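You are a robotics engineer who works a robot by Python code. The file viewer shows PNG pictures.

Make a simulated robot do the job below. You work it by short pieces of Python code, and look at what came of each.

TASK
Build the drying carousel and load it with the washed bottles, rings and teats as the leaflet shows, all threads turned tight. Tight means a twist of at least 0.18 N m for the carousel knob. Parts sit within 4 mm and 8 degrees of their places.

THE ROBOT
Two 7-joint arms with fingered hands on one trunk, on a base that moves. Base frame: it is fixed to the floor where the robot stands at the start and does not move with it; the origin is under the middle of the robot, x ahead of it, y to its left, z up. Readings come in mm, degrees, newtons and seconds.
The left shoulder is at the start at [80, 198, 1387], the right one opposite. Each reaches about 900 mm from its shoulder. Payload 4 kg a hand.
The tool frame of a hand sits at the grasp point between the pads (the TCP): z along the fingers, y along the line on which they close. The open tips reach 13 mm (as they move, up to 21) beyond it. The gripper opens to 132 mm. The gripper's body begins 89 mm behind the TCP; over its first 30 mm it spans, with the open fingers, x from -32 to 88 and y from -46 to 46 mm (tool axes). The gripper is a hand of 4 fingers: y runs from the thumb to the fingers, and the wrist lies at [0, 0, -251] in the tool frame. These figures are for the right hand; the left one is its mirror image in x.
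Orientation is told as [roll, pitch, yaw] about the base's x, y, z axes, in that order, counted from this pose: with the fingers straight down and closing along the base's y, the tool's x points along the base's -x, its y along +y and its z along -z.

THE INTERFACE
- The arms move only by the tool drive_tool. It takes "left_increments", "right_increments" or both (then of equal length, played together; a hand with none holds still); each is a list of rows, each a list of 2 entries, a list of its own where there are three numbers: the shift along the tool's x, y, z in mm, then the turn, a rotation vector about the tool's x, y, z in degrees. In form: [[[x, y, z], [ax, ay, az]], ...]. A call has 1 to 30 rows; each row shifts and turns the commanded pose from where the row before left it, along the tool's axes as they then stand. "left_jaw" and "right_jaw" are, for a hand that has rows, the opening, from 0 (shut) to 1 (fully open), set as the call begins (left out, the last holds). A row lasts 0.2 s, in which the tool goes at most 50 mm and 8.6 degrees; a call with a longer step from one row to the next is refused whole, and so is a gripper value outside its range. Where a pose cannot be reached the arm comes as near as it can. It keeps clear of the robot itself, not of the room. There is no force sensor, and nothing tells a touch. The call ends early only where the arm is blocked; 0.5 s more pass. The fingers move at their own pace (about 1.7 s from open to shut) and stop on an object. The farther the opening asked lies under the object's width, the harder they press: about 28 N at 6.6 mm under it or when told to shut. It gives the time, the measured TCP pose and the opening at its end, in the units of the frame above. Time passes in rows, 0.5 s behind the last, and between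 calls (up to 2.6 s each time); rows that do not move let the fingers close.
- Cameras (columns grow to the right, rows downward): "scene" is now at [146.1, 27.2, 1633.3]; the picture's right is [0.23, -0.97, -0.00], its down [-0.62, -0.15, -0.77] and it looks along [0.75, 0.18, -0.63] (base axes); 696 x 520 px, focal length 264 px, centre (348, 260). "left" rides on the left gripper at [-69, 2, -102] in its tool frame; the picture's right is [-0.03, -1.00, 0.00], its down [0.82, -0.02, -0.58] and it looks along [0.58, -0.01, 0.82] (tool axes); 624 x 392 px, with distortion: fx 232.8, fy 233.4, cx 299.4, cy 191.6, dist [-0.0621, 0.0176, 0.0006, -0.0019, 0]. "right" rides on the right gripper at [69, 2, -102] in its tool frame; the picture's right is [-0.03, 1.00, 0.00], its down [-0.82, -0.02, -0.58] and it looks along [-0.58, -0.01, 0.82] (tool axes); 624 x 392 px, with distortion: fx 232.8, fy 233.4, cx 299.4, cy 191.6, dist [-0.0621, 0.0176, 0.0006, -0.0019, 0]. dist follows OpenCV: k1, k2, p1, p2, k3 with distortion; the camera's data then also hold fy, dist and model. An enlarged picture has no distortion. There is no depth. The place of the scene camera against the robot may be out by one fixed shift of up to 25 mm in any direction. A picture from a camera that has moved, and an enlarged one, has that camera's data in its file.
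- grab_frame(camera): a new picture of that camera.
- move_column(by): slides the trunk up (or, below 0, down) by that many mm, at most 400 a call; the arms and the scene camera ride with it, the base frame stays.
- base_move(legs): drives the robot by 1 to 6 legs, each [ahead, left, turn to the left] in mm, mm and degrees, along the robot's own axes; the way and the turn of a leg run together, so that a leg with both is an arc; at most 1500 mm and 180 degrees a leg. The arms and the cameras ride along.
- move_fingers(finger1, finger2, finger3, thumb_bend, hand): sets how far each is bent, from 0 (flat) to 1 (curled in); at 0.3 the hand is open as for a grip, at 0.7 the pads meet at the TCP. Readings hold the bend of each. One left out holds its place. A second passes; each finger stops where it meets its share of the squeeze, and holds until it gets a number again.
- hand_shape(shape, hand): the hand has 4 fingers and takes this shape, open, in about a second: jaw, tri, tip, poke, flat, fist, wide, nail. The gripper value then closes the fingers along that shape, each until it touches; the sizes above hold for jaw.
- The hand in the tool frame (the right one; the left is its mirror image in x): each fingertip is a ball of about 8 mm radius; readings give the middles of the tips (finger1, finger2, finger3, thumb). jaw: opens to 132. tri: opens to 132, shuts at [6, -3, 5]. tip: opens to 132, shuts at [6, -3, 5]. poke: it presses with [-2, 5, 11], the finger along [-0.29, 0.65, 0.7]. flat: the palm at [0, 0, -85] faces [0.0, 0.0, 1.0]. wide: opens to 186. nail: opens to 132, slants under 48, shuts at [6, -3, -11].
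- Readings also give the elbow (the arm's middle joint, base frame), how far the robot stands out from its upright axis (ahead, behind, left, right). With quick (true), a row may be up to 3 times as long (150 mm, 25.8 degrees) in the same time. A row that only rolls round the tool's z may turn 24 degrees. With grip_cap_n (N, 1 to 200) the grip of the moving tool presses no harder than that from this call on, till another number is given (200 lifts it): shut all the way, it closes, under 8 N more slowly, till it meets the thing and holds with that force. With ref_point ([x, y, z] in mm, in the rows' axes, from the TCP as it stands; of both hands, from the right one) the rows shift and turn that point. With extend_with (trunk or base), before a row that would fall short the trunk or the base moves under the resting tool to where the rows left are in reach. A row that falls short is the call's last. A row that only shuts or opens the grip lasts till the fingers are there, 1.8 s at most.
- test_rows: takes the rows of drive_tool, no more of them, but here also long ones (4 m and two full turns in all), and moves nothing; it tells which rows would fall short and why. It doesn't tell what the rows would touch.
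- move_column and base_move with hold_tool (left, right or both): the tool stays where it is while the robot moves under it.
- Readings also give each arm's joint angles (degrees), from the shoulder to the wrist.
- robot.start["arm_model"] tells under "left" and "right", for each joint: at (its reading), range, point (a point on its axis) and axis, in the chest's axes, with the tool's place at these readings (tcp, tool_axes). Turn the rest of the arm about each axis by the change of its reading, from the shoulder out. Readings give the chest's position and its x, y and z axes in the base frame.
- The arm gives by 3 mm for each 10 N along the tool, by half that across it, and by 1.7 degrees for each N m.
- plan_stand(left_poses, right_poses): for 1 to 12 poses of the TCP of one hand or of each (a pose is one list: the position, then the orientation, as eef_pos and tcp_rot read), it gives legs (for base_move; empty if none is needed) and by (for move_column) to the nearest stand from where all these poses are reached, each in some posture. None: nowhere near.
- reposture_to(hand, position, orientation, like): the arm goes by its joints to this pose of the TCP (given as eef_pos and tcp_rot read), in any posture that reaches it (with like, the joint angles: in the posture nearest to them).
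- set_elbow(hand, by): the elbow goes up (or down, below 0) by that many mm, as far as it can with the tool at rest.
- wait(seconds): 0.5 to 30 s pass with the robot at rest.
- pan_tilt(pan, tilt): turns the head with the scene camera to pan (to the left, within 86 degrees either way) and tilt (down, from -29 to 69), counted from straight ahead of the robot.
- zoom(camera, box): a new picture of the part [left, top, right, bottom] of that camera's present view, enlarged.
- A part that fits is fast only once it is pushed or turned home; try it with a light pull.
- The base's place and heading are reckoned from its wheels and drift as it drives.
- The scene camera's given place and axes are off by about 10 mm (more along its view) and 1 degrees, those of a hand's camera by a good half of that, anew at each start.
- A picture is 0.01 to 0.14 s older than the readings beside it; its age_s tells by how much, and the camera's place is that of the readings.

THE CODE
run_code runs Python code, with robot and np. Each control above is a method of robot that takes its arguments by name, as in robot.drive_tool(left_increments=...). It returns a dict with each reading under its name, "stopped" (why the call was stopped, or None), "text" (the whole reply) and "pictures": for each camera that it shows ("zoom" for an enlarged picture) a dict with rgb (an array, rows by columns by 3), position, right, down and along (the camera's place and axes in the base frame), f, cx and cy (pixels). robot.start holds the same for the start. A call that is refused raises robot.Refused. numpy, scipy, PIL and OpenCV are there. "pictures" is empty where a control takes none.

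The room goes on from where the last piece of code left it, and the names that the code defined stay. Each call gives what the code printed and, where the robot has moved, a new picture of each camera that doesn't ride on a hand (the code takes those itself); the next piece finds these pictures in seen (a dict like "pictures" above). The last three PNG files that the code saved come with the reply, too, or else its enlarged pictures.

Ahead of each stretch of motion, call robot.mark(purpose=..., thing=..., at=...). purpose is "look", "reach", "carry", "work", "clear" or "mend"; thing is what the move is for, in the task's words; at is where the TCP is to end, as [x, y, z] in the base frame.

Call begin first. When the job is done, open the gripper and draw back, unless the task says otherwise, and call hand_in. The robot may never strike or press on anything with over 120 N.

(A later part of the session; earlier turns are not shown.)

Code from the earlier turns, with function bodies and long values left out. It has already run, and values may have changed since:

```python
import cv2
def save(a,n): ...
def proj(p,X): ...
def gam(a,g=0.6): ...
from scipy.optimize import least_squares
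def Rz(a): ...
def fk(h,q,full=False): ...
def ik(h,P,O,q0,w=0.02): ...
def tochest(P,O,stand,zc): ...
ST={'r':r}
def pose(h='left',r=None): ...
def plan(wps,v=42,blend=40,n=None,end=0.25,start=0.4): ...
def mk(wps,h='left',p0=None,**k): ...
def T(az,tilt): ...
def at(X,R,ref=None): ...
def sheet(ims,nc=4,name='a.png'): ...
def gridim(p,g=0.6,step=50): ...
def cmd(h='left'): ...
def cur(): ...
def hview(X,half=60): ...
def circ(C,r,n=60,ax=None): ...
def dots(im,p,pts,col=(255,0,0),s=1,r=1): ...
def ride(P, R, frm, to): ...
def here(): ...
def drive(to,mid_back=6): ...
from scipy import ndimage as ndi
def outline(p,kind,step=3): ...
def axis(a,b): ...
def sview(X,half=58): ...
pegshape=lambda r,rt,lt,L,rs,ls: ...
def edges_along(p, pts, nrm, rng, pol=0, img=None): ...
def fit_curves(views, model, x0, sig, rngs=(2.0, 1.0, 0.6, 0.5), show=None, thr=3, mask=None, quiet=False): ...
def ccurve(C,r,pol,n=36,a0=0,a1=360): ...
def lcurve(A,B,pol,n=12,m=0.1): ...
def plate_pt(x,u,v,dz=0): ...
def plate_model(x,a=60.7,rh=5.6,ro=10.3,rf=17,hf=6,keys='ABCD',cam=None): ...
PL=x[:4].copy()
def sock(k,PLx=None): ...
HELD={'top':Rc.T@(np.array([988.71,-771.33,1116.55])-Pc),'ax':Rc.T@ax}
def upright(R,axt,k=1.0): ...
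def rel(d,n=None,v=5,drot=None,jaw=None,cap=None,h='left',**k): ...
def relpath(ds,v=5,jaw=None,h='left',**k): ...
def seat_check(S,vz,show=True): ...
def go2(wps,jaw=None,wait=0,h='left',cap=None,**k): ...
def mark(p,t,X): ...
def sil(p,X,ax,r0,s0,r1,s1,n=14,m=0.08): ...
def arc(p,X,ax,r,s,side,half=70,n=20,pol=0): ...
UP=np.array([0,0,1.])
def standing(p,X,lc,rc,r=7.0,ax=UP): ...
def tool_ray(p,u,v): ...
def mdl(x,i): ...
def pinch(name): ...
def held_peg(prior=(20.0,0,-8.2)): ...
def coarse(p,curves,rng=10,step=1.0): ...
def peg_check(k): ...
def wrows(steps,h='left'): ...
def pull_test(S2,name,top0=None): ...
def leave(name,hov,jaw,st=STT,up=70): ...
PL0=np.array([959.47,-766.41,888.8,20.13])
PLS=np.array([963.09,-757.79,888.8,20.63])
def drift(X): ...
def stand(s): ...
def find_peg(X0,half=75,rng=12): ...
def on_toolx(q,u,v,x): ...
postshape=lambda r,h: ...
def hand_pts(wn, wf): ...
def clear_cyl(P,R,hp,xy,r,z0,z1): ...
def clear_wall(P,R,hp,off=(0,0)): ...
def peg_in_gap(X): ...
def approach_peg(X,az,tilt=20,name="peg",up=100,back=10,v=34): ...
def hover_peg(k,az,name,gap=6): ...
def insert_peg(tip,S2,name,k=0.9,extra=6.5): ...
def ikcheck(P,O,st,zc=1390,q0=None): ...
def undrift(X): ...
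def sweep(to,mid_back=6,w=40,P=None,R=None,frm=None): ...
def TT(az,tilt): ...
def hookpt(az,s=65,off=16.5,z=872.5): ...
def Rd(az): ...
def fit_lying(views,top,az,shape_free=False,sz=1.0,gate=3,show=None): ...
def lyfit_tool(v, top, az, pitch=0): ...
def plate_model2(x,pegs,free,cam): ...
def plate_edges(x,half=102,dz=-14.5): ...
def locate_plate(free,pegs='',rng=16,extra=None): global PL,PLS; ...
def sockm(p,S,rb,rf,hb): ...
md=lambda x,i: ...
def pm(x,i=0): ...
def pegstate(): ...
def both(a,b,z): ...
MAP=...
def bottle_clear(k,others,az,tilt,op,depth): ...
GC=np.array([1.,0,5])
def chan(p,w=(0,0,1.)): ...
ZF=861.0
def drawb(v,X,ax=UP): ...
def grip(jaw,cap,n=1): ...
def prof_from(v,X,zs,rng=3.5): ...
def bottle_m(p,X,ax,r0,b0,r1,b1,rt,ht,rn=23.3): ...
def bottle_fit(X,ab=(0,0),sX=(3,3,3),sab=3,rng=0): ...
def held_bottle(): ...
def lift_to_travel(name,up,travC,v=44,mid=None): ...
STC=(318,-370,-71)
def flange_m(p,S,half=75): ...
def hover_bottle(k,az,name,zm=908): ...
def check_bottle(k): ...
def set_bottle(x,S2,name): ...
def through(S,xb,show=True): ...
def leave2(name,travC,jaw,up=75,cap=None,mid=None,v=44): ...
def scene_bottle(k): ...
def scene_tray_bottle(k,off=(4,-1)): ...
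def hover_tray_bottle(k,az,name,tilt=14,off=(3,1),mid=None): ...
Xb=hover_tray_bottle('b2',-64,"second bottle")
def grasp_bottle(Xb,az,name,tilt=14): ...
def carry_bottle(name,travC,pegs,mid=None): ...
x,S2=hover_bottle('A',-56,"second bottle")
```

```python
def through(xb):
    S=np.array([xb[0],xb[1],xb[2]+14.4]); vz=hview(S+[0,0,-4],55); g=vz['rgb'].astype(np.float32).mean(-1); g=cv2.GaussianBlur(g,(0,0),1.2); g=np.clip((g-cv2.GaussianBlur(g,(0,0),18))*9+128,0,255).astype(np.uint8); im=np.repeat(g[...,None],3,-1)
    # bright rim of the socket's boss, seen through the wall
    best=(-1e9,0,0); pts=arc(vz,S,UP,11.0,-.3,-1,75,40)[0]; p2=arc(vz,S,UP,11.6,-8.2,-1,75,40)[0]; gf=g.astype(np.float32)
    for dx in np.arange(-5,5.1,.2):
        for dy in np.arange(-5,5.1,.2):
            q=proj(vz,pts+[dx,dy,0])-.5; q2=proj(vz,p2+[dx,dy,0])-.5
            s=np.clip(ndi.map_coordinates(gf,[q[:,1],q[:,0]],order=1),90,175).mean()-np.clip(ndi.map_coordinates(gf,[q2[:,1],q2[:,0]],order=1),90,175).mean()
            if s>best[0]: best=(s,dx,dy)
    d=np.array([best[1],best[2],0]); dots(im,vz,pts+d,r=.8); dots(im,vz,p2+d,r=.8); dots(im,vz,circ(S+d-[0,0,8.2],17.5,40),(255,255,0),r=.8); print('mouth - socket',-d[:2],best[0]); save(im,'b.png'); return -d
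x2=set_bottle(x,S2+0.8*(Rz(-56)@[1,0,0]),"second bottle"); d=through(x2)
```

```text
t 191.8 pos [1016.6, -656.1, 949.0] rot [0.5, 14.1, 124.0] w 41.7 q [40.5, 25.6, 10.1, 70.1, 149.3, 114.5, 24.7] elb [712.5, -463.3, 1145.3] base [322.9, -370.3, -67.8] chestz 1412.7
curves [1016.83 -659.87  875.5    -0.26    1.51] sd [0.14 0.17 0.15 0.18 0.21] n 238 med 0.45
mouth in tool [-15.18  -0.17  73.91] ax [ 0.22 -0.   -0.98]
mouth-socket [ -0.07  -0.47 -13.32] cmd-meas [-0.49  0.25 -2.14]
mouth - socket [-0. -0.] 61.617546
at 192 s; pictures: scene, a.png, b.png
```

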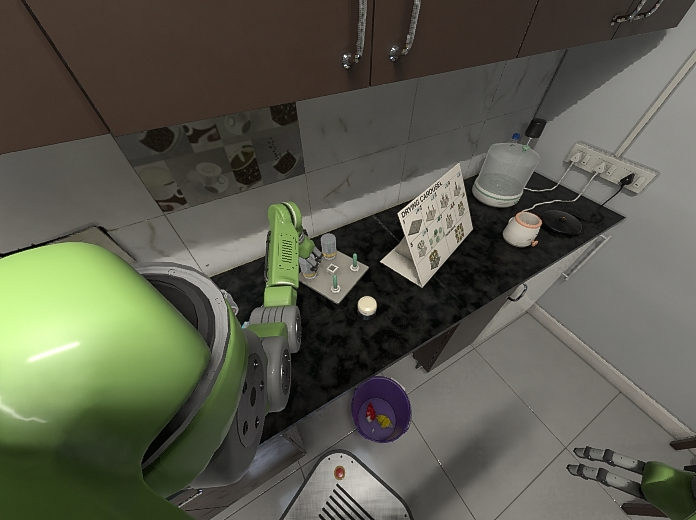

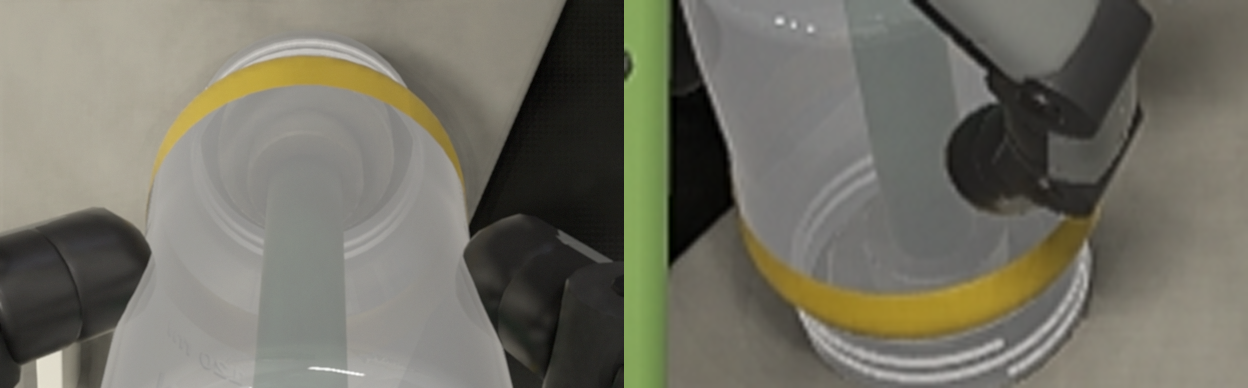

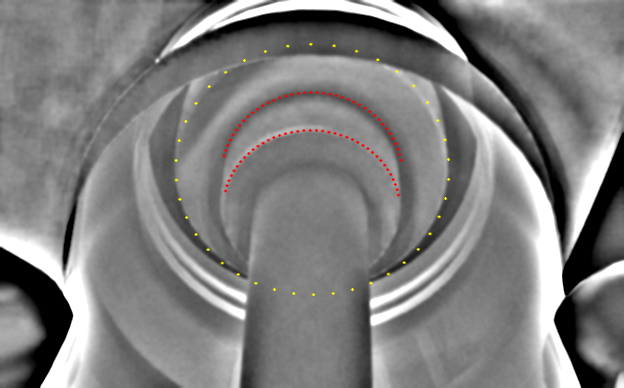

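```python
leave2("second bottle",(np.array([1020,-690,1112.]),T(-38,14)),0.55)
save(scene_bottle('A'),'b.png')
mark("reach","third bottle",drift([*MAP['b3'],934])); r=drive(stand((328,-225,-41)))
print(bottle_clear('b3',['b4'],5,14,72,24))
Xb=hover_tray_bottle('b3',8,"third bottle",off=(2,-2))
```

```text
rows 8 err [-0.16  0.34  1.3 ] [-0.06 -0.08 -0.1 ]
t 194.8 pos [1040.4, -655.5, 1113.3] rot [0.0, 14.1, 141.9] w 72.5 q [39.7, 31.6, 25.4, 69.0, 124.0, 146.1, 22.8] elb [756.1, -488.6, 1208.5] base [322.9, -370.3, -67.8] chestz 1412.7
curves [1013.96 -655.73] sd [0.15 0.13] n 150 med 0.79
bottle A off [0.02 0.36]
[[-64.4, 30.9, 14.92], [-45.9, 55.1, 14.92]] took 2.799999999999983
t 197.6 pos [1086.7, -113.9, 1112.6] rot [0.2, 14.1, 172.2] w 72.5 q [39.7, 31.5, 25.4, 69.1, 123.9, 146.3, 23.1] elb [754.4, -113.4, 1206.2] base [322.7, -223.5, -38.1] chestz 1412.9
(np.float64(46.30734606488505), np.float64(12.490274814775361))
rows 10 err [-0.78 -0.82 -1.01] [ 0.03 -0.2  -0.  ]
t 200.8 pos [874.6, -10.0, 987.6] rot [0.0, 14.2, -172.0] w 72.5 q [56.7, -10.8, 24.8, 108.6, 129.3, 139.2, 27.2] elb [548.5, -107.5, 1096.0] base [322.7, -223.8, -38.1] chestz 1417.9
curves [886.36  -7.75 860.51   0.03   0.02] sd [0.13 0.12 0.25 0.18 0.14] n 239 med 0.44
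mouth in tool [-20.71  -0.69 127.23] ax [ 0.25 -0.   -0.97]
off [ 4.87 -1.71]
at 201 s; pictures: scene, b.png, a.png
```

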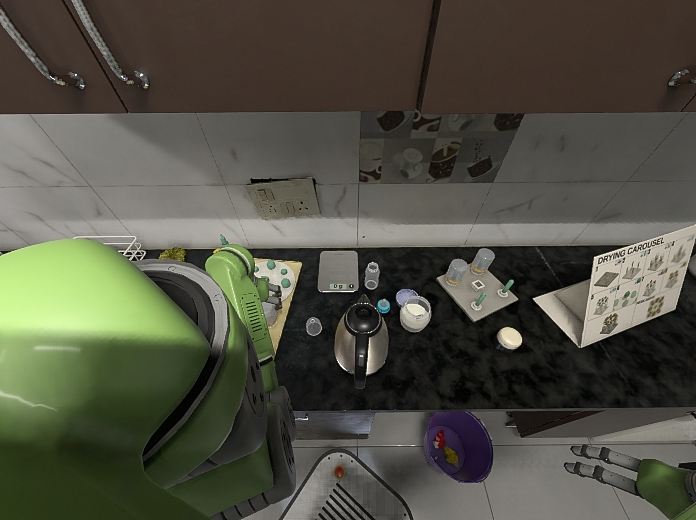

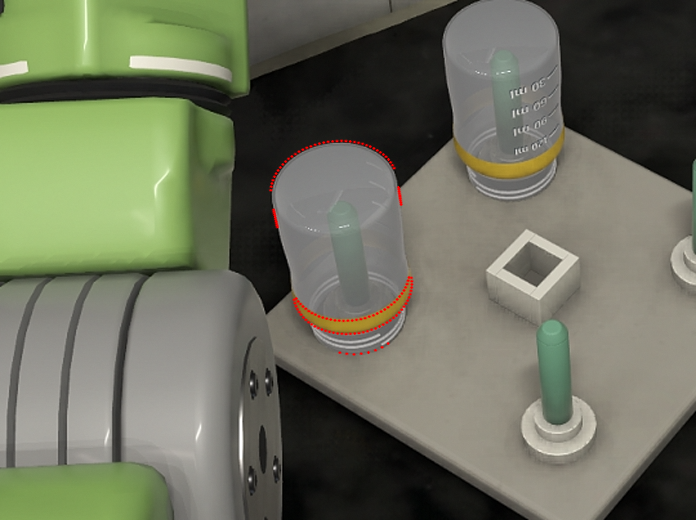

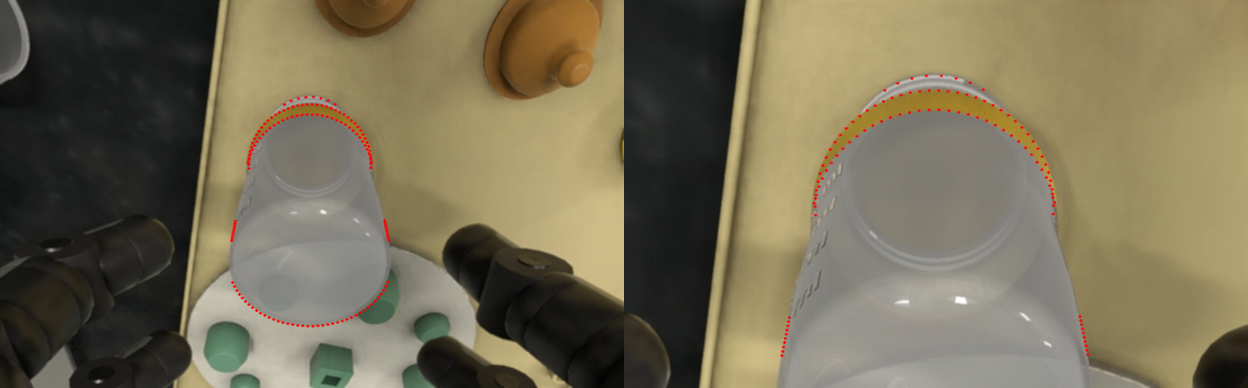

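```python
def grasp_bottle(Xb,az,name,tilt=14):
    w=at([Xb[0],Xb[1],934],T(az,tilt),GC); mark("reach",name,w[0])
    go2([(w[0]+[0,0,32],w[1]),w],v=16,end=.2,blend=10); grip(0.2,12)
    HELD.update(tip=np.array([-15.5,0,74.2]),ax=np.array([.225,0,-.974])); x,ims,v2=held_bottle(); return x
x=grasp_bottle(Xb,8,"third bottle")
if 36<ST['r']['left_grip_width']<48:
    if carry_bottle("third bottle",(np.array([975,-765,1122.]),T(-45,14)),'CD'):
        x,S2=hover_bottle('C',-52,"third bottle")
```

```text
rows 6 err [-0.2  -1.15 -0.51] [ 0.1   0.01 -0.18]
t 202.3 pos [884.0, -9.2, 938.1] rot [-0.1, 14.0, -172.2] w 72.5 q [56.2, -7.5, 16.4, 106.5, 137.5, 126.8, 35.6] elb [545.1, -105.7, 1085.7] base [322.7, -223.8, -38.1] chestz 1411.6
grip 203.8 40.9 [[-18.2, 28.0, 4.9], [17.9, 27.1, 5.1], [17.7, -26.7, 4.8], [-19.4, -27.1, 5.2]]
curves [888.42  -9.42 863.82  -0.85  -0.05] sd [0.16 0.12 0.18 0.22 0.15] n 239 med 0.46
mouth in tool [-14.23   0.3   74.98] ax [ 0.23 -0.   -0.97]
rows 12 err [ 1.52  3.78 -1.7 ] [-0.3   0.39  0.13]
t 206.7 pos [1090.4, -194.8, 1120.3] rot [0.4, 13.7, 165.1] w 39.7 q [32.0, 35.1, 19.5, 70.4, 124.7, 145.2, 24.4] elb [763.0, -147.7, 1221.3] base [322.7, -223.8, -38.1] chestz 1423.8
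[[-18.2, 28.0, 4.9], [18.2, 26.6, 5.2], [18.2, -26.4, 5.2], [-19.4, -27.1, 5.2]]
curves [1097.37 -196.69 1043.32   -2.32    1.02] sd [0.15 0.14 0.16 0.21 0.15] n 241 med 0.53
mouth in tool [-12.02   0.47  75.24] ax [ 0.2  -0.   -0.98]
[[49.3, -56.8, -14.93], [68.2, -31.7, -14.93]] took 2.8000000000000114
t 209.5 pos [1002.2, -730.9, 1120.1] rot [0.1, 13.8, 135.3] w 39.7 q [32.0, 35.0, 19.6, 70.7, 124.6, 145.2, 24.4] elb [743.9, -525.7, 1218.8] base [321.2, -374.9, -67.6] chestz 1424.8
coarse [1. 4. 0.] 6.0
curves [ 985.23 -731.61  888.8    22.99] sd [0.19 0.25 0.05 0.17] n 84 med 0.39
PLS [ 987.33 -731.31  888.8    23.49]
curves [1006.94 -735.37 1044.34   -2.15    1.92] sd [0.15 0.14 0.17 0.18 0.18] n 233 med 0.46
mouth in tool [-11.4   -0.06  75.26] ax [ 0.19  0.   -0.98]
rows 9 err [-0.33  1.01 -1.26] [-0.04  0.13 -0.09]
t 211.8 pos [955.1, -808.6, 982.8] rot [0.4, 10.9, 128.0] w 40.3 q [22.8, 40.8, 1.5, 61.5, 144.2, 113.8, 45.9] elb [710.5, -553.3, 1191.0] base [321.2, -374.6, -67.6] chestz 1420.0
curves [ 957.13 -811.9   906.97   -0.56    1.11] sd [0.13 0.15 0.15 0.15 0.19] n 239 med 0.49
mouth in tool [-10.03   0.12  75.2 ] ax [ 0.17  0.   -0.99]
curves [ 956.79 -812.11  888.8 ] sd [0.15 0.16 0.49] n 57 med 0.63
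socket moved [-0.31  0.12 -0.  ] mouth-socket [ 0.33  0.22 18.17] tilt [-0.56  1.11] cmd-meas [ 0.22 -1.35  1.41]
at 212 s; pictures: scene, b.png, a.png
```

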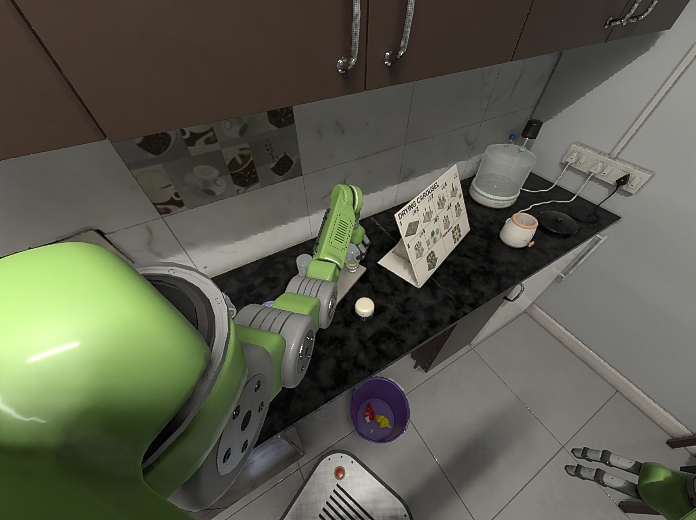

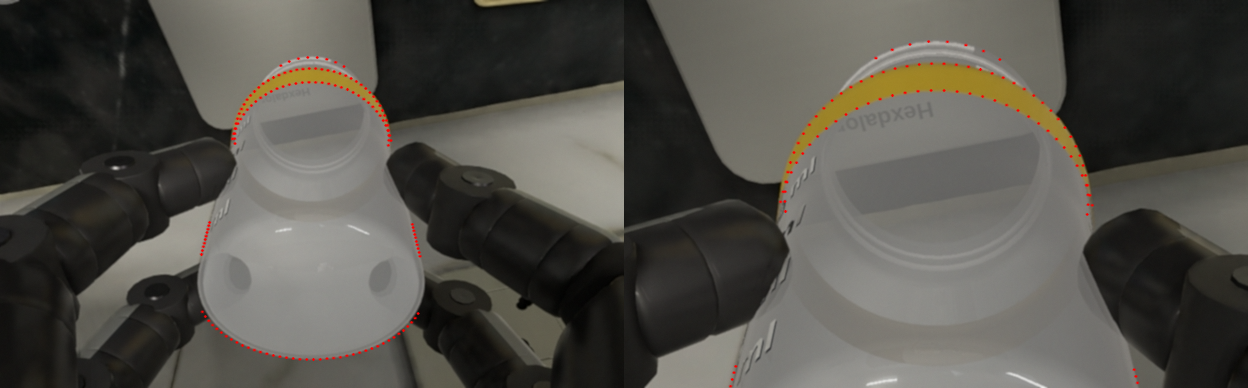

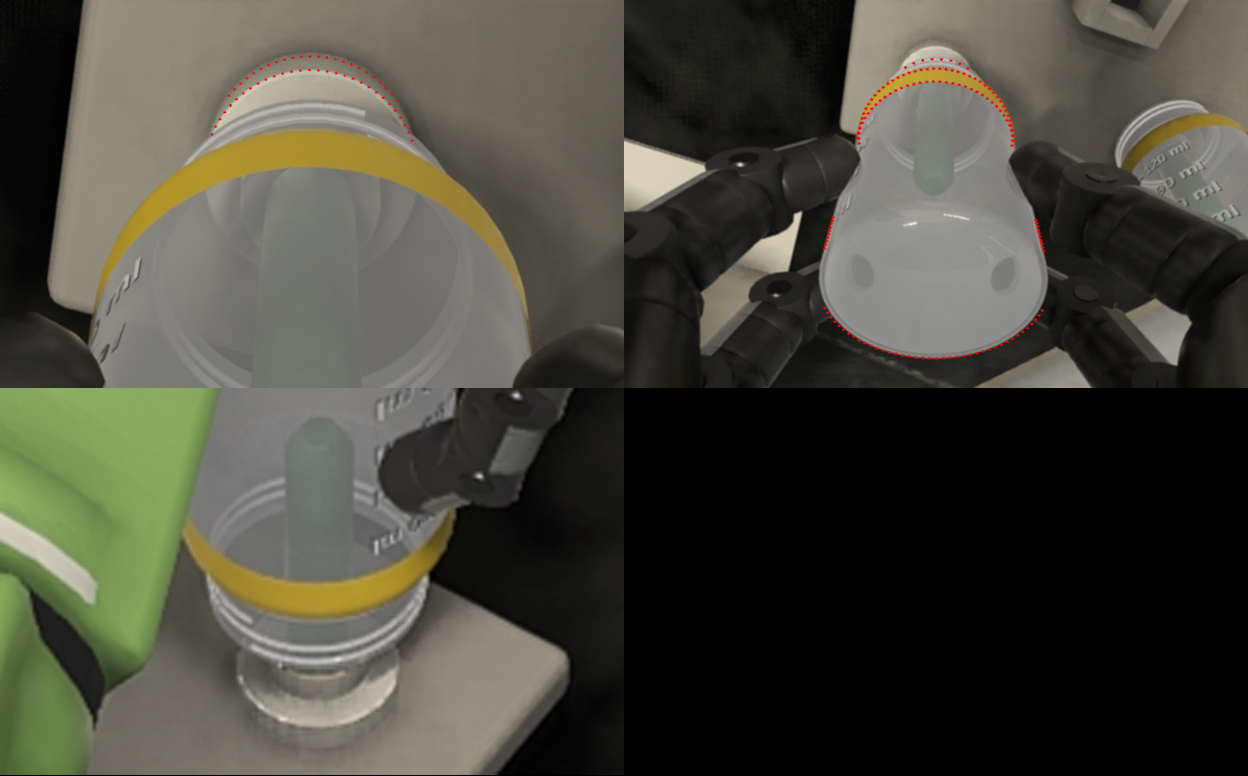

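```python
x2=set_bottle(x,S2,"third bottle"); through(x2)
```

```text
t 214.2 pos [955.7, -809.6, 950.7] rot [0.4, 10.9, 128.0] w 39.7 q [22.7, 41.5, -1.2, 58.2, 148.0, 106.2, 49.6] elb [709.4, -549.9, 1186.7] base [321.3, -374.6, -67.6] chestz 1420.0
curves [ 957.7  -813.28  874.89   -0.26    0.29] sd [0.13 0.15 0.16 0.16 0.18] n 241 med 0.51
mouth in tool [-10.92  -0.18  75.27] ax [ 0.18  0.01 -0.98]
mouth-socket [  0.91  -1.17 -13.91] cmd-meas [-0.9   0.41 -1.4 ]
mouth - socket [-0.8  0.4] 65.8974
at 214 s; pictures: scene, a.png, b.png
```

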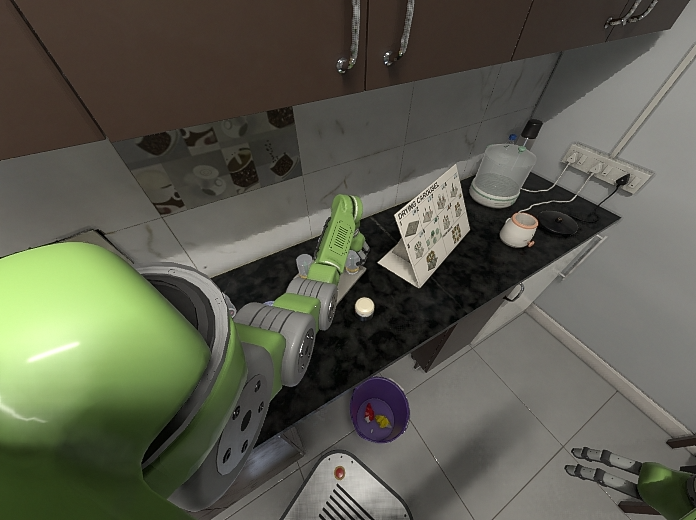

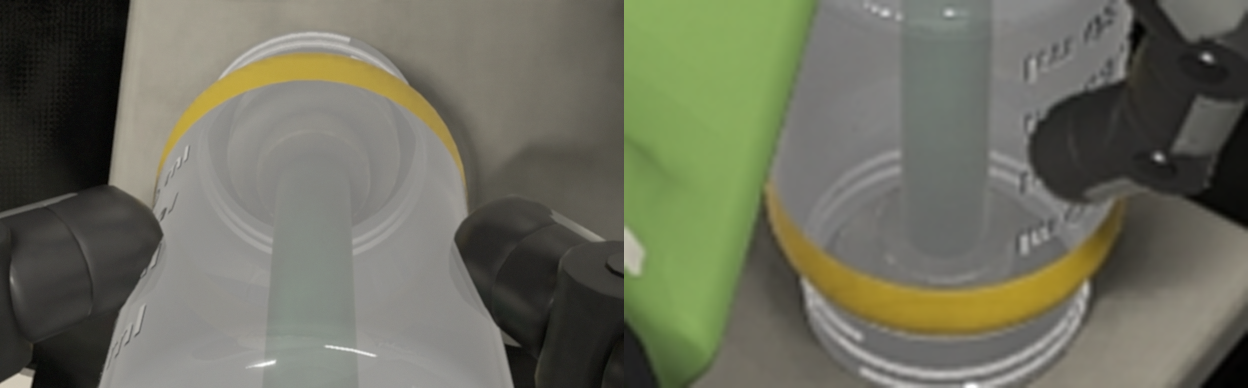

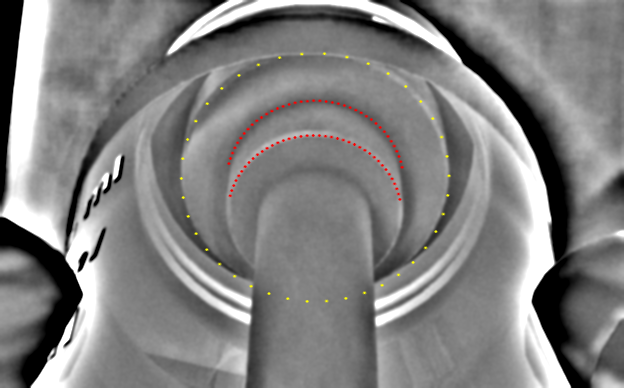

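```python
leave2("third bottle",(np.array([1020,-690,1112.]),T(-38,14)),0.55)
save(scene_bottle('C'),'a.png')
```

```text
rows 10 err [ 0.72  0.08 -0.3 ] [-0.15  0.12  0.05]
t 217.8 pos [1044.0, -651.4, 1111.7] rot [0.2, 14.0, 142.1] w 73.0 q [40.8, 33.3, 20.1, 72.1, 124.6, 145.8, 22.1] elb [753.6, -492.9, 1206.6] base [321.2, -374.6, -67.6] chestz 1420.0
curves [ 951.84 -812.61] sd [0.15 0.15] n 150 med 0.84
bottle C off [-1.96 -1.27]
at 218 s; pictures: scene, a.png
```

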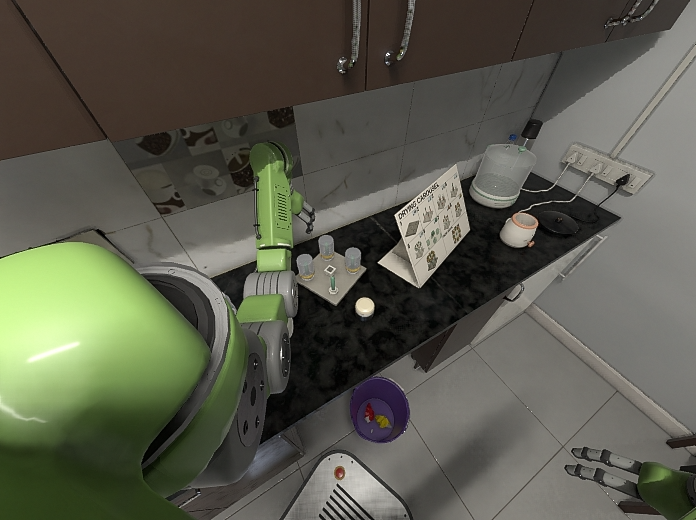

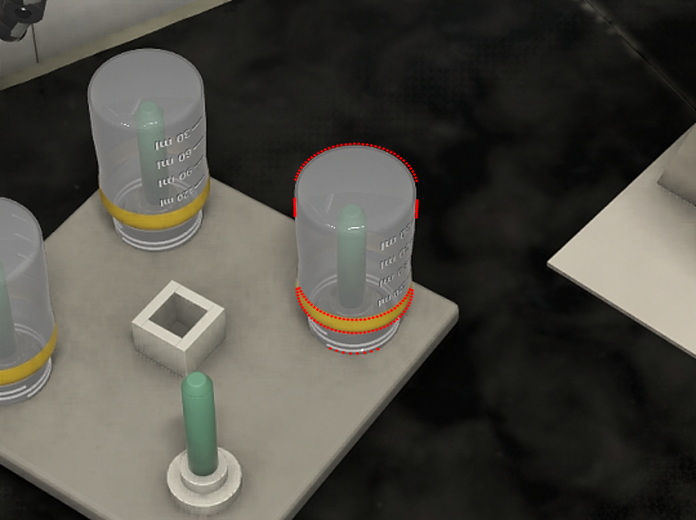

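```python
vs=sview(PL[:3],58); vh=hview(PL[:3],110)
print(PL,PLS)
im=vs['rgb'].copy(); ih=gam(vh['rgb'],.8).copy()
for k in 'ABCD':
    dots(im,vs,circ(sock(k,PLS-[2.1,.3,0,.5]),10.3,20),r=.7); dots(ih,vh,circ(sock(k),10.3,20),r=.7)
sheet([im,ih],2)
vz=sview(PL[:3]+[0,0,5],20); save(gridim(vz,1.0),'b.png')
vhz=hview(PL[:3]+[0,0,5],45); save(gridim(vhz,.8),'c.png')
```

```text
[ 988.53 -732.51  888.8    23.49] [ 987.33 -731.31  888.8    23.49]
at 218 s; pictures: a.png, b.png, c.png
```

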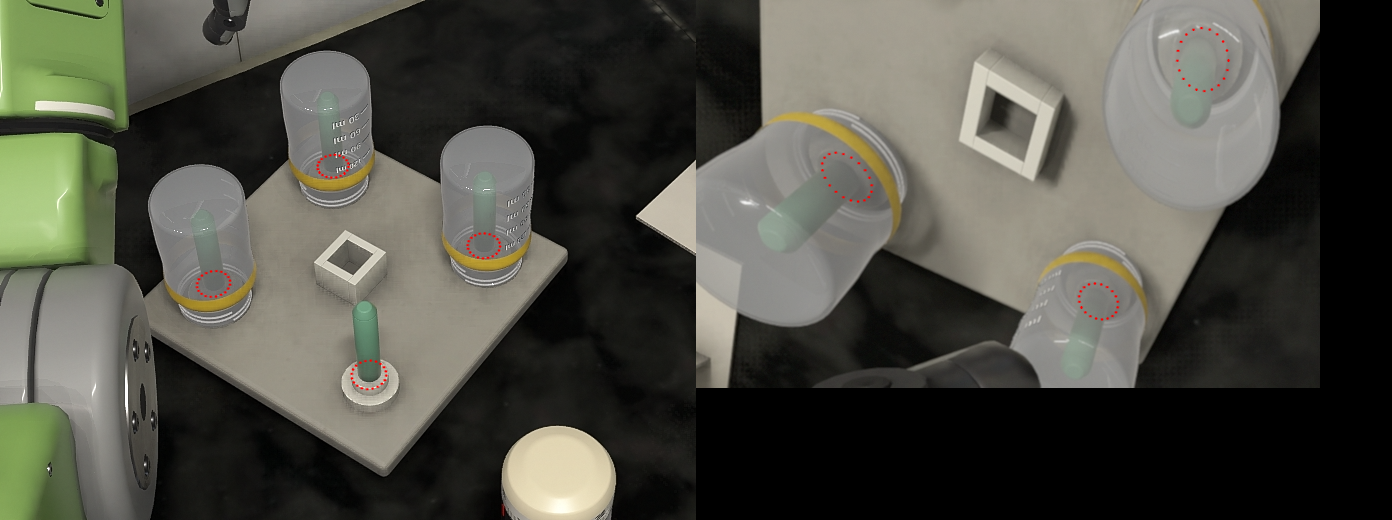

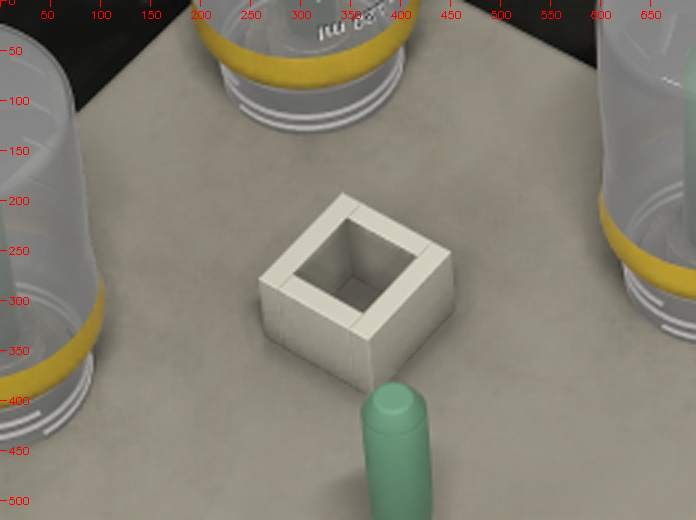

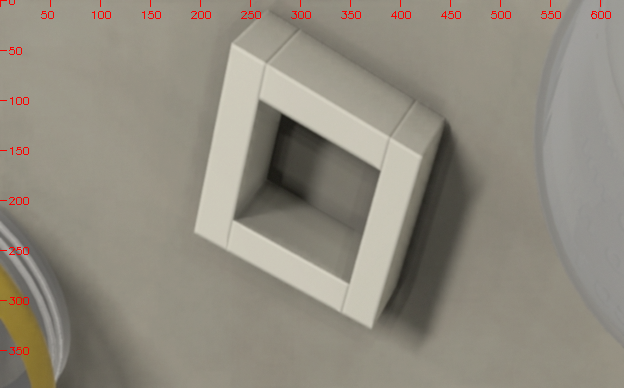

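```python
def sqpts(C,ang,h,dz=0): return np.array([np.array(C[:3],float)+Rz(ang)@[a*h,b*h,dz] for a,b in ((1,1),(1,-1),(-1,-1),(-1,1))])
def sqcurves(C,ang,h,dz=0,pol=0,n=10,m=.12,sel=(0,1,2,3)):
    c=sqpts(C,ang,h,dz); return [lcurve(c[i],c[(i+1)%4],pol,n,m) for i in sel]
def nearfit(p,C0,ang0,obs,x0,free):
    # obs: list of (uv, kind) kind in o,i,b
    def f(z):
        x=np.array(x0,float); x[free]=z; e=[]
        for uv,k in obs:
            pts=sqpts(x[:3],x[3],x[5] if k=='i' else x[4],874.4-x[2] if k=='b' else (x[6] if k=='f' else 0)); d=proj(p,pts)-uv; e+=list(d[np.argmin((d**2).sum(1))])
        return np.array(e)
    s=least_squares(f,np.array(x0,float)[free]); x=np.array(x0,float); x[free]=s.x; return x,np.abs(s.fun).mean()
oh=[((231,44),'o'),((422,156),'o'),((373,328),'o'),((194,232),'o'),((259,98),'i'),((380,170),'i'),((349,283),'i'),((233,219),'i'),((444,118),'b'),((272,8),'b')]
os_=[((343,193),'o'),((451,252),'o'),((369,339),'o'),((259,279),'o'),((349,218),'i'),((417,257),'i'),((363,312),'i'),((294,274),'i'),((265,338),'b'),((373,394),'b'),((454,312),'b')]
print(nearfit(vhz,None,None,oh,[*PL[:2],900,23.5,16,10,0],[0,1,2,3,4,5]))
print(nearfit(vz,None,None,os_,[*PL[:2],900,23.5,16,10,0],[0,1,2,3,4,5]))
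```

```text
(array([ 987.07, -732.09,  897.22,   23.67,   15.9 ,   10.36,    0.  ]), np.float64(0.7334907522265326))
(array([ 984.44, -732.14,  896.22,   22.86,   15.94,   10.25,    0.  ]), np.float64(0.7276978806870757))
at 218 s; pictures: none, as the robot has not moved
```

```python
SQX=lambda x: sqcurves(x,x[3],15.95,7.6)+sqcurves(x,x[3],10.28,7.6)
KET=np.array([772,-322.])
def armclear(wps,st,zc,q0=None,n=14):
    # old-frame waypoints and stand; returns clearance of the arm over the kettle along the way
    q=np.array(q0 if q0 is not None else ST['r']['left_joint angles'],float); out=[]
    for P,R in [wps[0]]+plan(wps,n=n,blend=50):
        Pc,Oc=tochest(P,R,st,zc); q,e=ik('left',Pc,Oc,q); _,_,pts=fk('left',q,True); W=pts@Rz(st[2]).T+[st[0],st[1],zc]
        seg=np.vstack([np.linspace(W[1],W[3],12),np.linspace(W[3],W[5],12)]); dr=np.maximum(np.linalg.norm(seg[:,:2]-KET,axis=1)-85,0); dz=np.maximum(seg[:,2]-1095,0)
        out.append((P.round(0).tolist(),W[3].round(0).tolist(),int(np.hypot(dr,dz).min()-60),round(e,1),q.round(0).tolist()))
    return out,q
def old(P,R): return undrift(P),Rz(-(PLS[3]-PL0[3]))@R
for st in [(325,-330,-45),(325,-300,-40)]:
    print(st,sweep(stand(st)))
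    P,R=ride(*pose(),stand(st),here()); P,R=old(P,R)
    w=at(np.array([*MAP['b4'],ZF+123]),T(37,14),GC)
    o,q=armclear([(P,R),(w[0]+[25,-10,75],w[1]),w,(w[0]-[0,0,50],w[1])],st,1420)
    for r_ in o: print(r_)
print(MAP)
```

```text
(325, -330, -45) [(1037, -644, 'wall', 103, 'cab', 47), (1052, -597, 'wall', 94, 'cab', 48), (1064, -550, 'wall', 87, 'cab', 49), (1073, -502, 'wall', 83, 'cab', 50), (1083, -454, 'wall', 77, 'cab', 47), (1091, -405, 'wall', 75, 'cab', 45), (1096, -356, 'wall', 75, 'cab', 42), (1098, -307, 'wall', 79, 'cab', 40)]
([1099.0, -308.0, 1112.0], [769.0, -267.0, 1210.0], 55, np.float64(0.0), [40.0, 34.0, 19.0, 72.0, 125.0, 145.0, 23.0])
([1085.0, -295.0, 1110.0], [758.0, -261.0, 1201.0], 45, np.float64(0.0), [41.0, 30.0, 22.0, 74.0, 122.0, 148.0, 22.0])
([1059.0, -271.0, 1106.0], [737.0, -252.0, 1187.0], 31, np.float64(0.0), [43.0, 23.0, 28.0, 78.0, 117.0, 154.0, 19.0])
([1024.0, -238.0, 1100.0], [707.0, -240.0, 1173.0], 19, np.float64(0.0), [47.0, 13.0, 35.0, 82.0, 112.0, 159.0, 17.0])
([990.0, -206.0, 1095.0], [677.0, -231.0, 1163.0], 22, np.float64(0.0), [50.0, 4.0, 42.0, 85.0, 108.0, 163.0, 15.0])
([956.0, -173.0, 1090.0], [647.0, -224.0, 1156.0], 36, np.float64(0.0), [55.0, -4.0, 48.0, 89.0, 106.0, 164.0, 15.0])
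([921.0, -141.0, 1084.0], [618.0, -219.0, 1151.0], 51, np.float64(0.0), [60.0, -12.0, 52.0, 92.0, 106.0, 164.0, 15.0])
([887.0, -109.0, 1079.0], [594.0, -218.0, 1145.0], 66, np.float64(0.0), [66.0, -17.0, 53.0, 96.0, 106.0, 164.0, 15.0])
([852.0, -76.0, 1074.0], [574.0, -218.0, 1140.0], 80, np.float64(0.0), [73.0, -21.0, 53.0, 100.0, 106.0, 164.0, 15.0])
([818.0, -44.0, 1068.0], [558.0, -219.0, 1136.0], 92, np.float64(0.0), [80.0, -23.0, 52.0, 103.0, 108.0, 163.0, 14.0])
([788.0, -19.0, 1052.0], [547.0, -222.0, 1125.0], 97, np.float64(0.0), [86.0, -22.0, 45.0, 107.0, 112.0, 159.0, 17.0])
([770.0, -9.0, 1013.0], [531.0, -235.0, 1108.0], 99, np.float64(0.0), [90.0, -21.0, 34.0, 112.0, 123.0, 146.0, 24.0])
([763.0, -6.0, 977.0], [519.0, -247.0, 1100.0], 99, np.float64(0.0), [92.0, -20.0, 27.0, 113.0, 132.0, 135.0, 31.0])
([762.0, -5.0, 951.0], [513.0, -253.0, 1096.0], 96, np.float64(0.0), [92.0, -19.0, 23.0, 112.0, 137.0, 127.0, 36.0])
([762.0, -5.0, 939.0], [511.0, -255.0, 1095.0], 95, np.float64(0.0), [92.0, -19.0, 21.0, 111.0, 139.0, 124.0, 38.0])
(325, -300, -40) [(1041, -632, 'wall', 101, 'cab', 47), (1057, -574, 'wall', 90, 'cab', 48), (1070, -514, 'wall', 84, 'cab', 49), (1078, -454, 'wall', 82, 'cab', 51), (1088, -393, 'wall', 78, 'cab', 48), (1094, -332, 'wall', 79, 'cab', 45), (1096, -271, 'wall', 84, 'cab', 44), (1093, -210, 'wall', 94, 'cab', 43)]
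([1094.0, -210.0, 1112.0], [762.0, -198.0, 1210.0], 61, np.float64(0.0), [40.0, 34.0, 19.0, 72.0, 125.0, 145.0, 23.0])
([1080.0, -201.0, 1109.0], [751.0, -195.0, 1201.0], 54, np.float64(0.0), [41.0, 30.0, 22.0, 74.0, 122.0, 148.0, 22.0])
([1053.0, -185.0, 1105.0], [730.0, -190.0, 1187.0], 46, np.float64(0.0), [42.0, 23.0, 27.0, 78.0, 117.0, 153.0, 20.0])
([1018.0, -162.0, 1100.0], [701.0, -183.0, 1173.0], 45, np.float64(0.0), [45.0, 14.0, 34.0, 82.0, 112.0, 159.0, 18.0])
([983.0, -140.0, 1094.0], [671.0, -178.0, 1162.0], 53, np.float64(0.0), [48.0, 5.0, 41.0, 86.0, 107.0, 162.0, 17.0])
([947.0, -117.0, 1089.0], [640.0, -175.0, 1155.0], 67, np.float64(0.0), [51.0, -4.0, 47.0, 89.0, 105.0, 164.0, 17.0])
([912.0, -95.0, 1083.0], [609.0, -174.0, 1150.0], 82, np.float64(0.0), [54.0, -12.0, 51.0, 92.0, 105.0, 164.0, 19.0])
([877.0, -72.0, 1078.0], [582.0, -175.0, 1144.0], 96, np.float64(0.0), [59.0, -18.0, 53.0, 97.0, 104.0, 164.0, 19.0])
([841.0, -50.0, 1072.0], [557.0, -179.0, 1139.0], 109, np.float64(0.0), [64.0, -23.0, 53.0, 102.0, 104.0, 164.0, 20.0])
([807.0, -28.0, 1065.0], [536.0, -185.0, 1132.0], 121, np.float64(0.0), [70.0, -26.0, 51.0, 107.0, 105.0, 163.0, 20.0])
([782.0, -14.0, 1043.0], [520.0, -194.0, 1118.0], 125, np.float64(0.0), [74.0, -26.0, 42.0, 114.0, 111.0, 157.0, 24.0])
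([768.0, -8.0, 1005.0], [502.0, -207.0, 1105.0], 125, np.float64(0.0), [77.0, -24.0, 31.0, 118.0, 123.0, 144.0, 33.0])
([763.0, -5.0, 972.0], [489.0, -217.0, 1099.0], 123, np.float64(0.0), [78.0, -24.0, 24.0, 118.0, 131.0, 133.0, 40.0])
([762.0, -5.0, 949.0], [483.0, -222.0, 1097.0], 120, np.float64(0.0), [78.0, -23.0, 21.0, 117.0, 136.0, 126.0, 44.0])
([762.0, -5.0, 939.0], [481.0, -224.0, 1096.0], 119, np.float64(0.0), [78.0, -23.0, 19.0, 117.0, 138.0, 123.0, 46.0])
{'b1': [939, 196], 'b2': [904, 42], 'b3': [895.5, -32.7], 'b4': [764, -4], 't1': [859.5, 205.5], 't2': [837.3, 56.4], 't3': [822.2, -20.8], 't4': [985, 190], 'r1': [802.7, 223.3], 'r2': [862, 143.3], 'r3': [787.6, 146.7], 'r4': [771.5, 70.2], 'knob': [1086.5, 147.8], 'post': [1141, 123], 'hub': [1052, 0]}
at 218 s; pictures: none, as the robot has not moved
```

```python
mark("reach","fourth bottle",drift([*MAP['b4'],934]))
drive(stand((325,-300,-40)))
Xb=hover_tray_bottle('b4',40,"fourth bottle")
```

```text
[[-32.8, 15.2, 15.48], [-18.9, 31.8, 15.48]] took 2.799999999999983
t 220.6 pos [1087.5, -169.5, 1109.1] rot [0.2, 14.1, 172.9] w 73.0 q [40.8, 33.3, 20.2, 72.2, 124.6, 145.9, 22.1] elb [755.7, -179.0, 1212.3] base [329.0, -304.6, -37.1] chestz 1418.4
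rows 13 err [-0.78  0.71  1.89] [ 0.14 -0.01  0.12]
t 224.2 pos [743.5, 14.8, 990.5] rot [-0.1, 14.1, -139.9] w 73.0 q [79.5, -18.1, 16.7, 125.5, 124.9, 142.2, 32.2] elb [496.0, -211.6, 1092.9] base [329.0, -304.7, -37.1] chestz 1420.6
curves [751.57  17.06 860.57  -0.19  -0.1 ] sd [0.13 0.13 0.26 0.17 0.16] n 241 med 0.47
mouth in tool [-23.19   4.22 128.77] ax [ 0.24 -0.   -0.97]
off [ 4.02 -1.29]
at 224 s; pictures: scene, a.png
```

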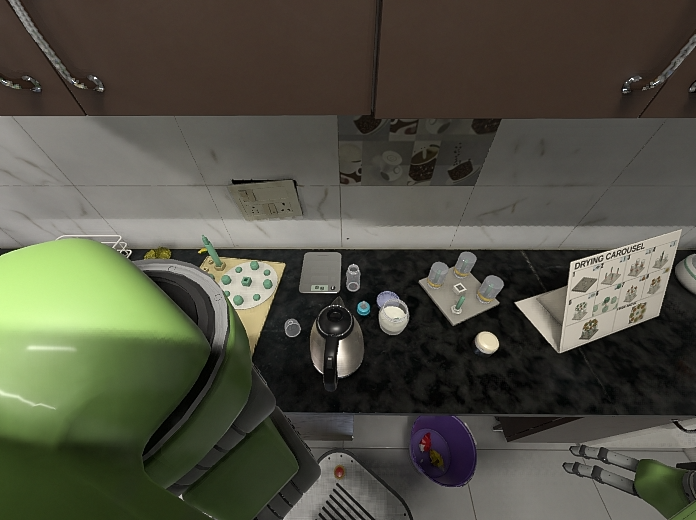

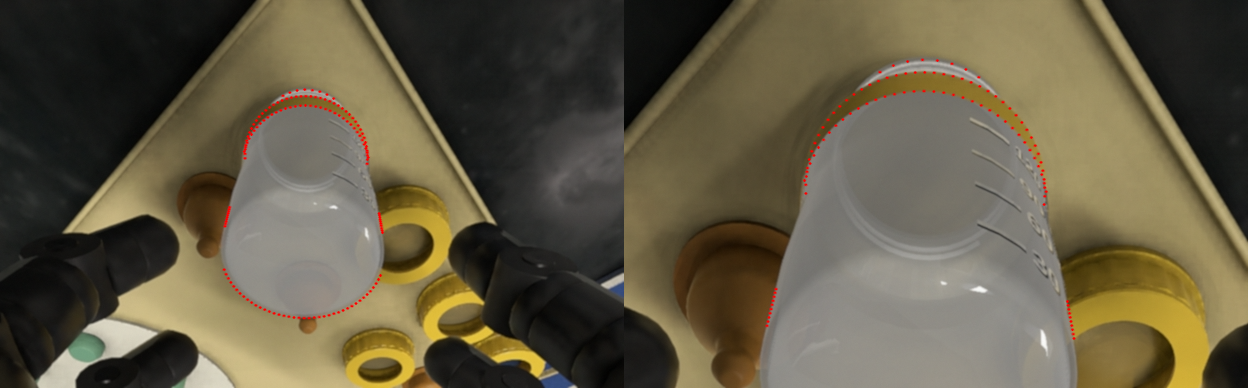

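```python
x=grasp_bottle(Xb,40,"fourth bottle")
P,R=old(*cur()); st=(325,-300,-40)
wT=ride(np.array([1020,-690,1112.]),T(-38,14),st,STC)
o,q=armclear([(P,R),(P+[0,0,135],R),wT],st,1420)
for r_ in o: print(r_)
```

```text
rows 6 err [-0.3  -1.46  0.09] [ 0.14 -0.01  0.12]
t 225.8 pos [749.6, 14.2, 938.7] rot [-0.1, 14.1, -139.9] w 73.0 q [78.5, -15.6, 7.8, 123.7, 135.0, 127.3, 43.3] elb [484.3, -218.1, 1083.0] base [329.0, -304.7, -37.1] chestz 1415.3
grip 227.0 37.7 [[-17.9, 27.5, 5.1], [18.1, 25.8, 4.5], [17.9, -28.0, 4.9], [-19.4, -24.6, 4.0]]
curves [753.97  18.51 862.9   -1.85  -0.73] sd [0.15 0.16 0.15 0.2  0.2 ] n 241 med 0.51
mouth in tool [-12.85   0.07  75.12] ax [ 0.21 -0.01 -0.98]
([766.0, -8.0, 939.0], [483.0, -221.0, 1087.0], 116, np.float64(0.0), [77.0, -16.0, 7.0, 124.0, 136.0, 126.0, 45.0])
([766.0, -8.0, 956.0], [488.0, -217.0, 1088.0], 118, np.float64(0.0), [77.0, -16.0, 10.0, 125.0, 132.0, 131.0, 41.0])
([766.0, -8.0, 990.0], [499.0, -209.0, 1092.0], 121, np.float64(0.0), [77.0, -17.0, 17.0, 125.0, 124.0, 143.0, 33.0])
([766.0, -8.0, 1034.0], [511.0, -200.0, 1109.0], 127, np.float64(0.0), [77.0, -24.0, 35.0, 119.0, 113.0, 156.0, 22.0])
([778.0, -16.0, 1065.0], [521.0, -193.0, 1132.0], 131, np.float64(0.0), [74.0, -30.0, 51.0, 110.0, 106.0, 163.0, 18.0])
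([807.0, -34.0, 1079.0], [535.0, -186.0, 1145.0], 126, np.float64(0.0), [69.0, -30.0, 59.0, 104.0, 105.0, 164.0, 17.0])
([845.0, -58.0, 1083.0], [557.0, -180.0, 1149.0], 113, np.float64(0.0), [63.0, -26.0, 59.0, 99.0, 105.0, 164.0, 18.0])
([882.0, -81.0, 1087.0], [584.0, -177.0, 1154.0], 98, np.float64(0.0), [57.0, -20.0, 59.0, 93.0, 105.0, 164.0, 19.0])
([919.0, -105.0, 1092.0], [614.0, -176.0, 1159.0], 82, np.float64(0.0), [53.0, -13.0, 56.0, 88.0, 106.0, 163.0, 20.0])
([957.0, -128.0, 1096.0], [645.0, -178.0, 1166.0], 68, np.float64(0.0), [49.0, -4.0, 52.0, 84.0, 108.0, 161.0, 20.0])
([994.0, -152.0, 1101.0], [677.0, -182.0, 1175.0], 55, np.float64(0.0), [46.0, 5.0, 46.0, 79.0, 112.0, 157.0, 22.0])
([1032.0, -175.0, 1105.0], [708.0, -189.0, 1187.0], 51, np.float64(0.0), [43.0, 14.0, 40.0, 75.0, 116.0, 153.0, 24.0])
([1062.0, -194.0, 1108.0], [732.0, -195.0, 1200.0], 55, np.float64(0.0), [41.0, 21.0, 34.0, 70.0, 121.0, 148.0, 27.0])
([1082.0, -207.0, 1111.0], [748.0, -199.0, 1211.0], 62, np.float64(0.0), [40.0, 27.0, 31.0, 67.0, 125.0, 144.0, 28.0])
([1092.0, -213.0, 1112.0], [756.0, -201.0, 1216.0], 66, np.float64(0.0), [39.0, 29.0, 29.0, 65.0, 126.0, 142.0, 29.0])
at 227 s; pictures: scene, 783_zoom.png, 785_zoom.png
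```

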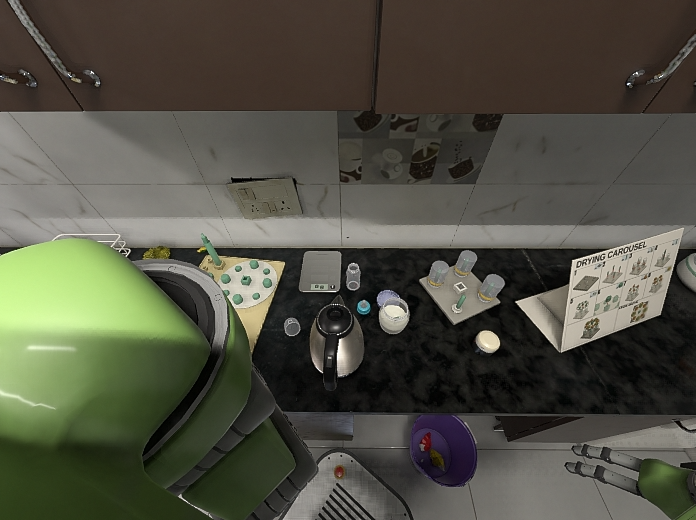

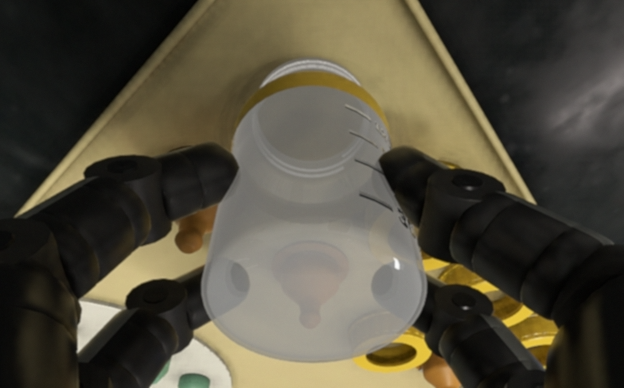

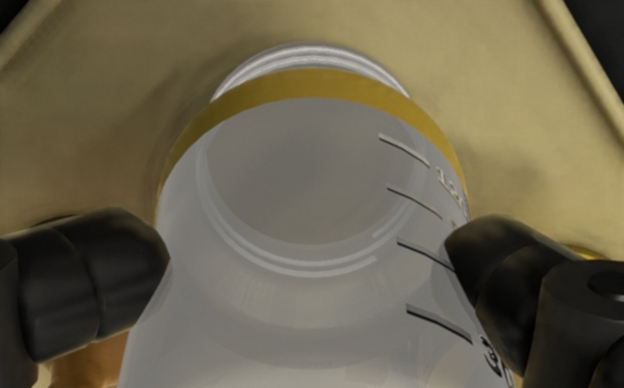

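```python
travC=(np.array([1010,-690,1112.]),T(-38,14))
if lift_to_travel("fourth bottle",135,travC):
    x,ims,v2=held_bottle(); sheet(ims,2,'b.png')
    if ST['r']['left_elbow'][2]>1170 and abs(HELD['tip'][2]-75)<6:
        drive(stand(STC)); save(locate_plate('','D',extra=SQX),'a.png')
```

```text
rows 15 err [-0.15 -1.46  1.5 ] [-0.1   0.01 -0.17]
t 231.2 pos [1081.7, -185.8, 1113.5] rot [0.1, 14.0, 172.4] w 39.1 q [39.2, 27.1, 30.9, 66.4, 126.5, 143.0, 25.1] elb [747.4, -186.5, 1216.0] base [329.0, -304.7, -37.1] chestz 1423.8
[[-17.4, 26.0, 4.0], [17.9, 25.8, 4.2], [17.9, -28.0, 4.9], [-19.4, -24.6, 4.0]]
curves [1088.09 -186.36 1036.52   -2.06    1.26] sd [0.17 0.14 0.16 0.24 0.16] n 241 med 0.55
mouth in tool [-12.13  -0.38  75.07] ax [ 0.21 -0.01 -0.98]
[[18.0, -30.5, -15.27], [31.4, -14.2, -15.27]] took 2.8000000000000114
t 234.0 pos [1030.6, -659.6, 1112.3] rot [0.1, 14.0, 141.5] w 39.2 q [39.2, 26.9, 31.1, 66.5, 126.3, 143.2, 25.0] elb [747.6, -489.2, 1216.7] base [321.6, -374.7, -67.9] chestz 1424.3
coarse [-2.  1.  0.] 5.979286232915345
curves [ 985.19 -731.43  888.8    23.11] sd [0.18 0.2  0.05 0.25] n 124 med 0.52
PLS [ 987.29 -731.13  888.8    23.61]
at 234 s; pictures: scene, b.png, a.png
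```

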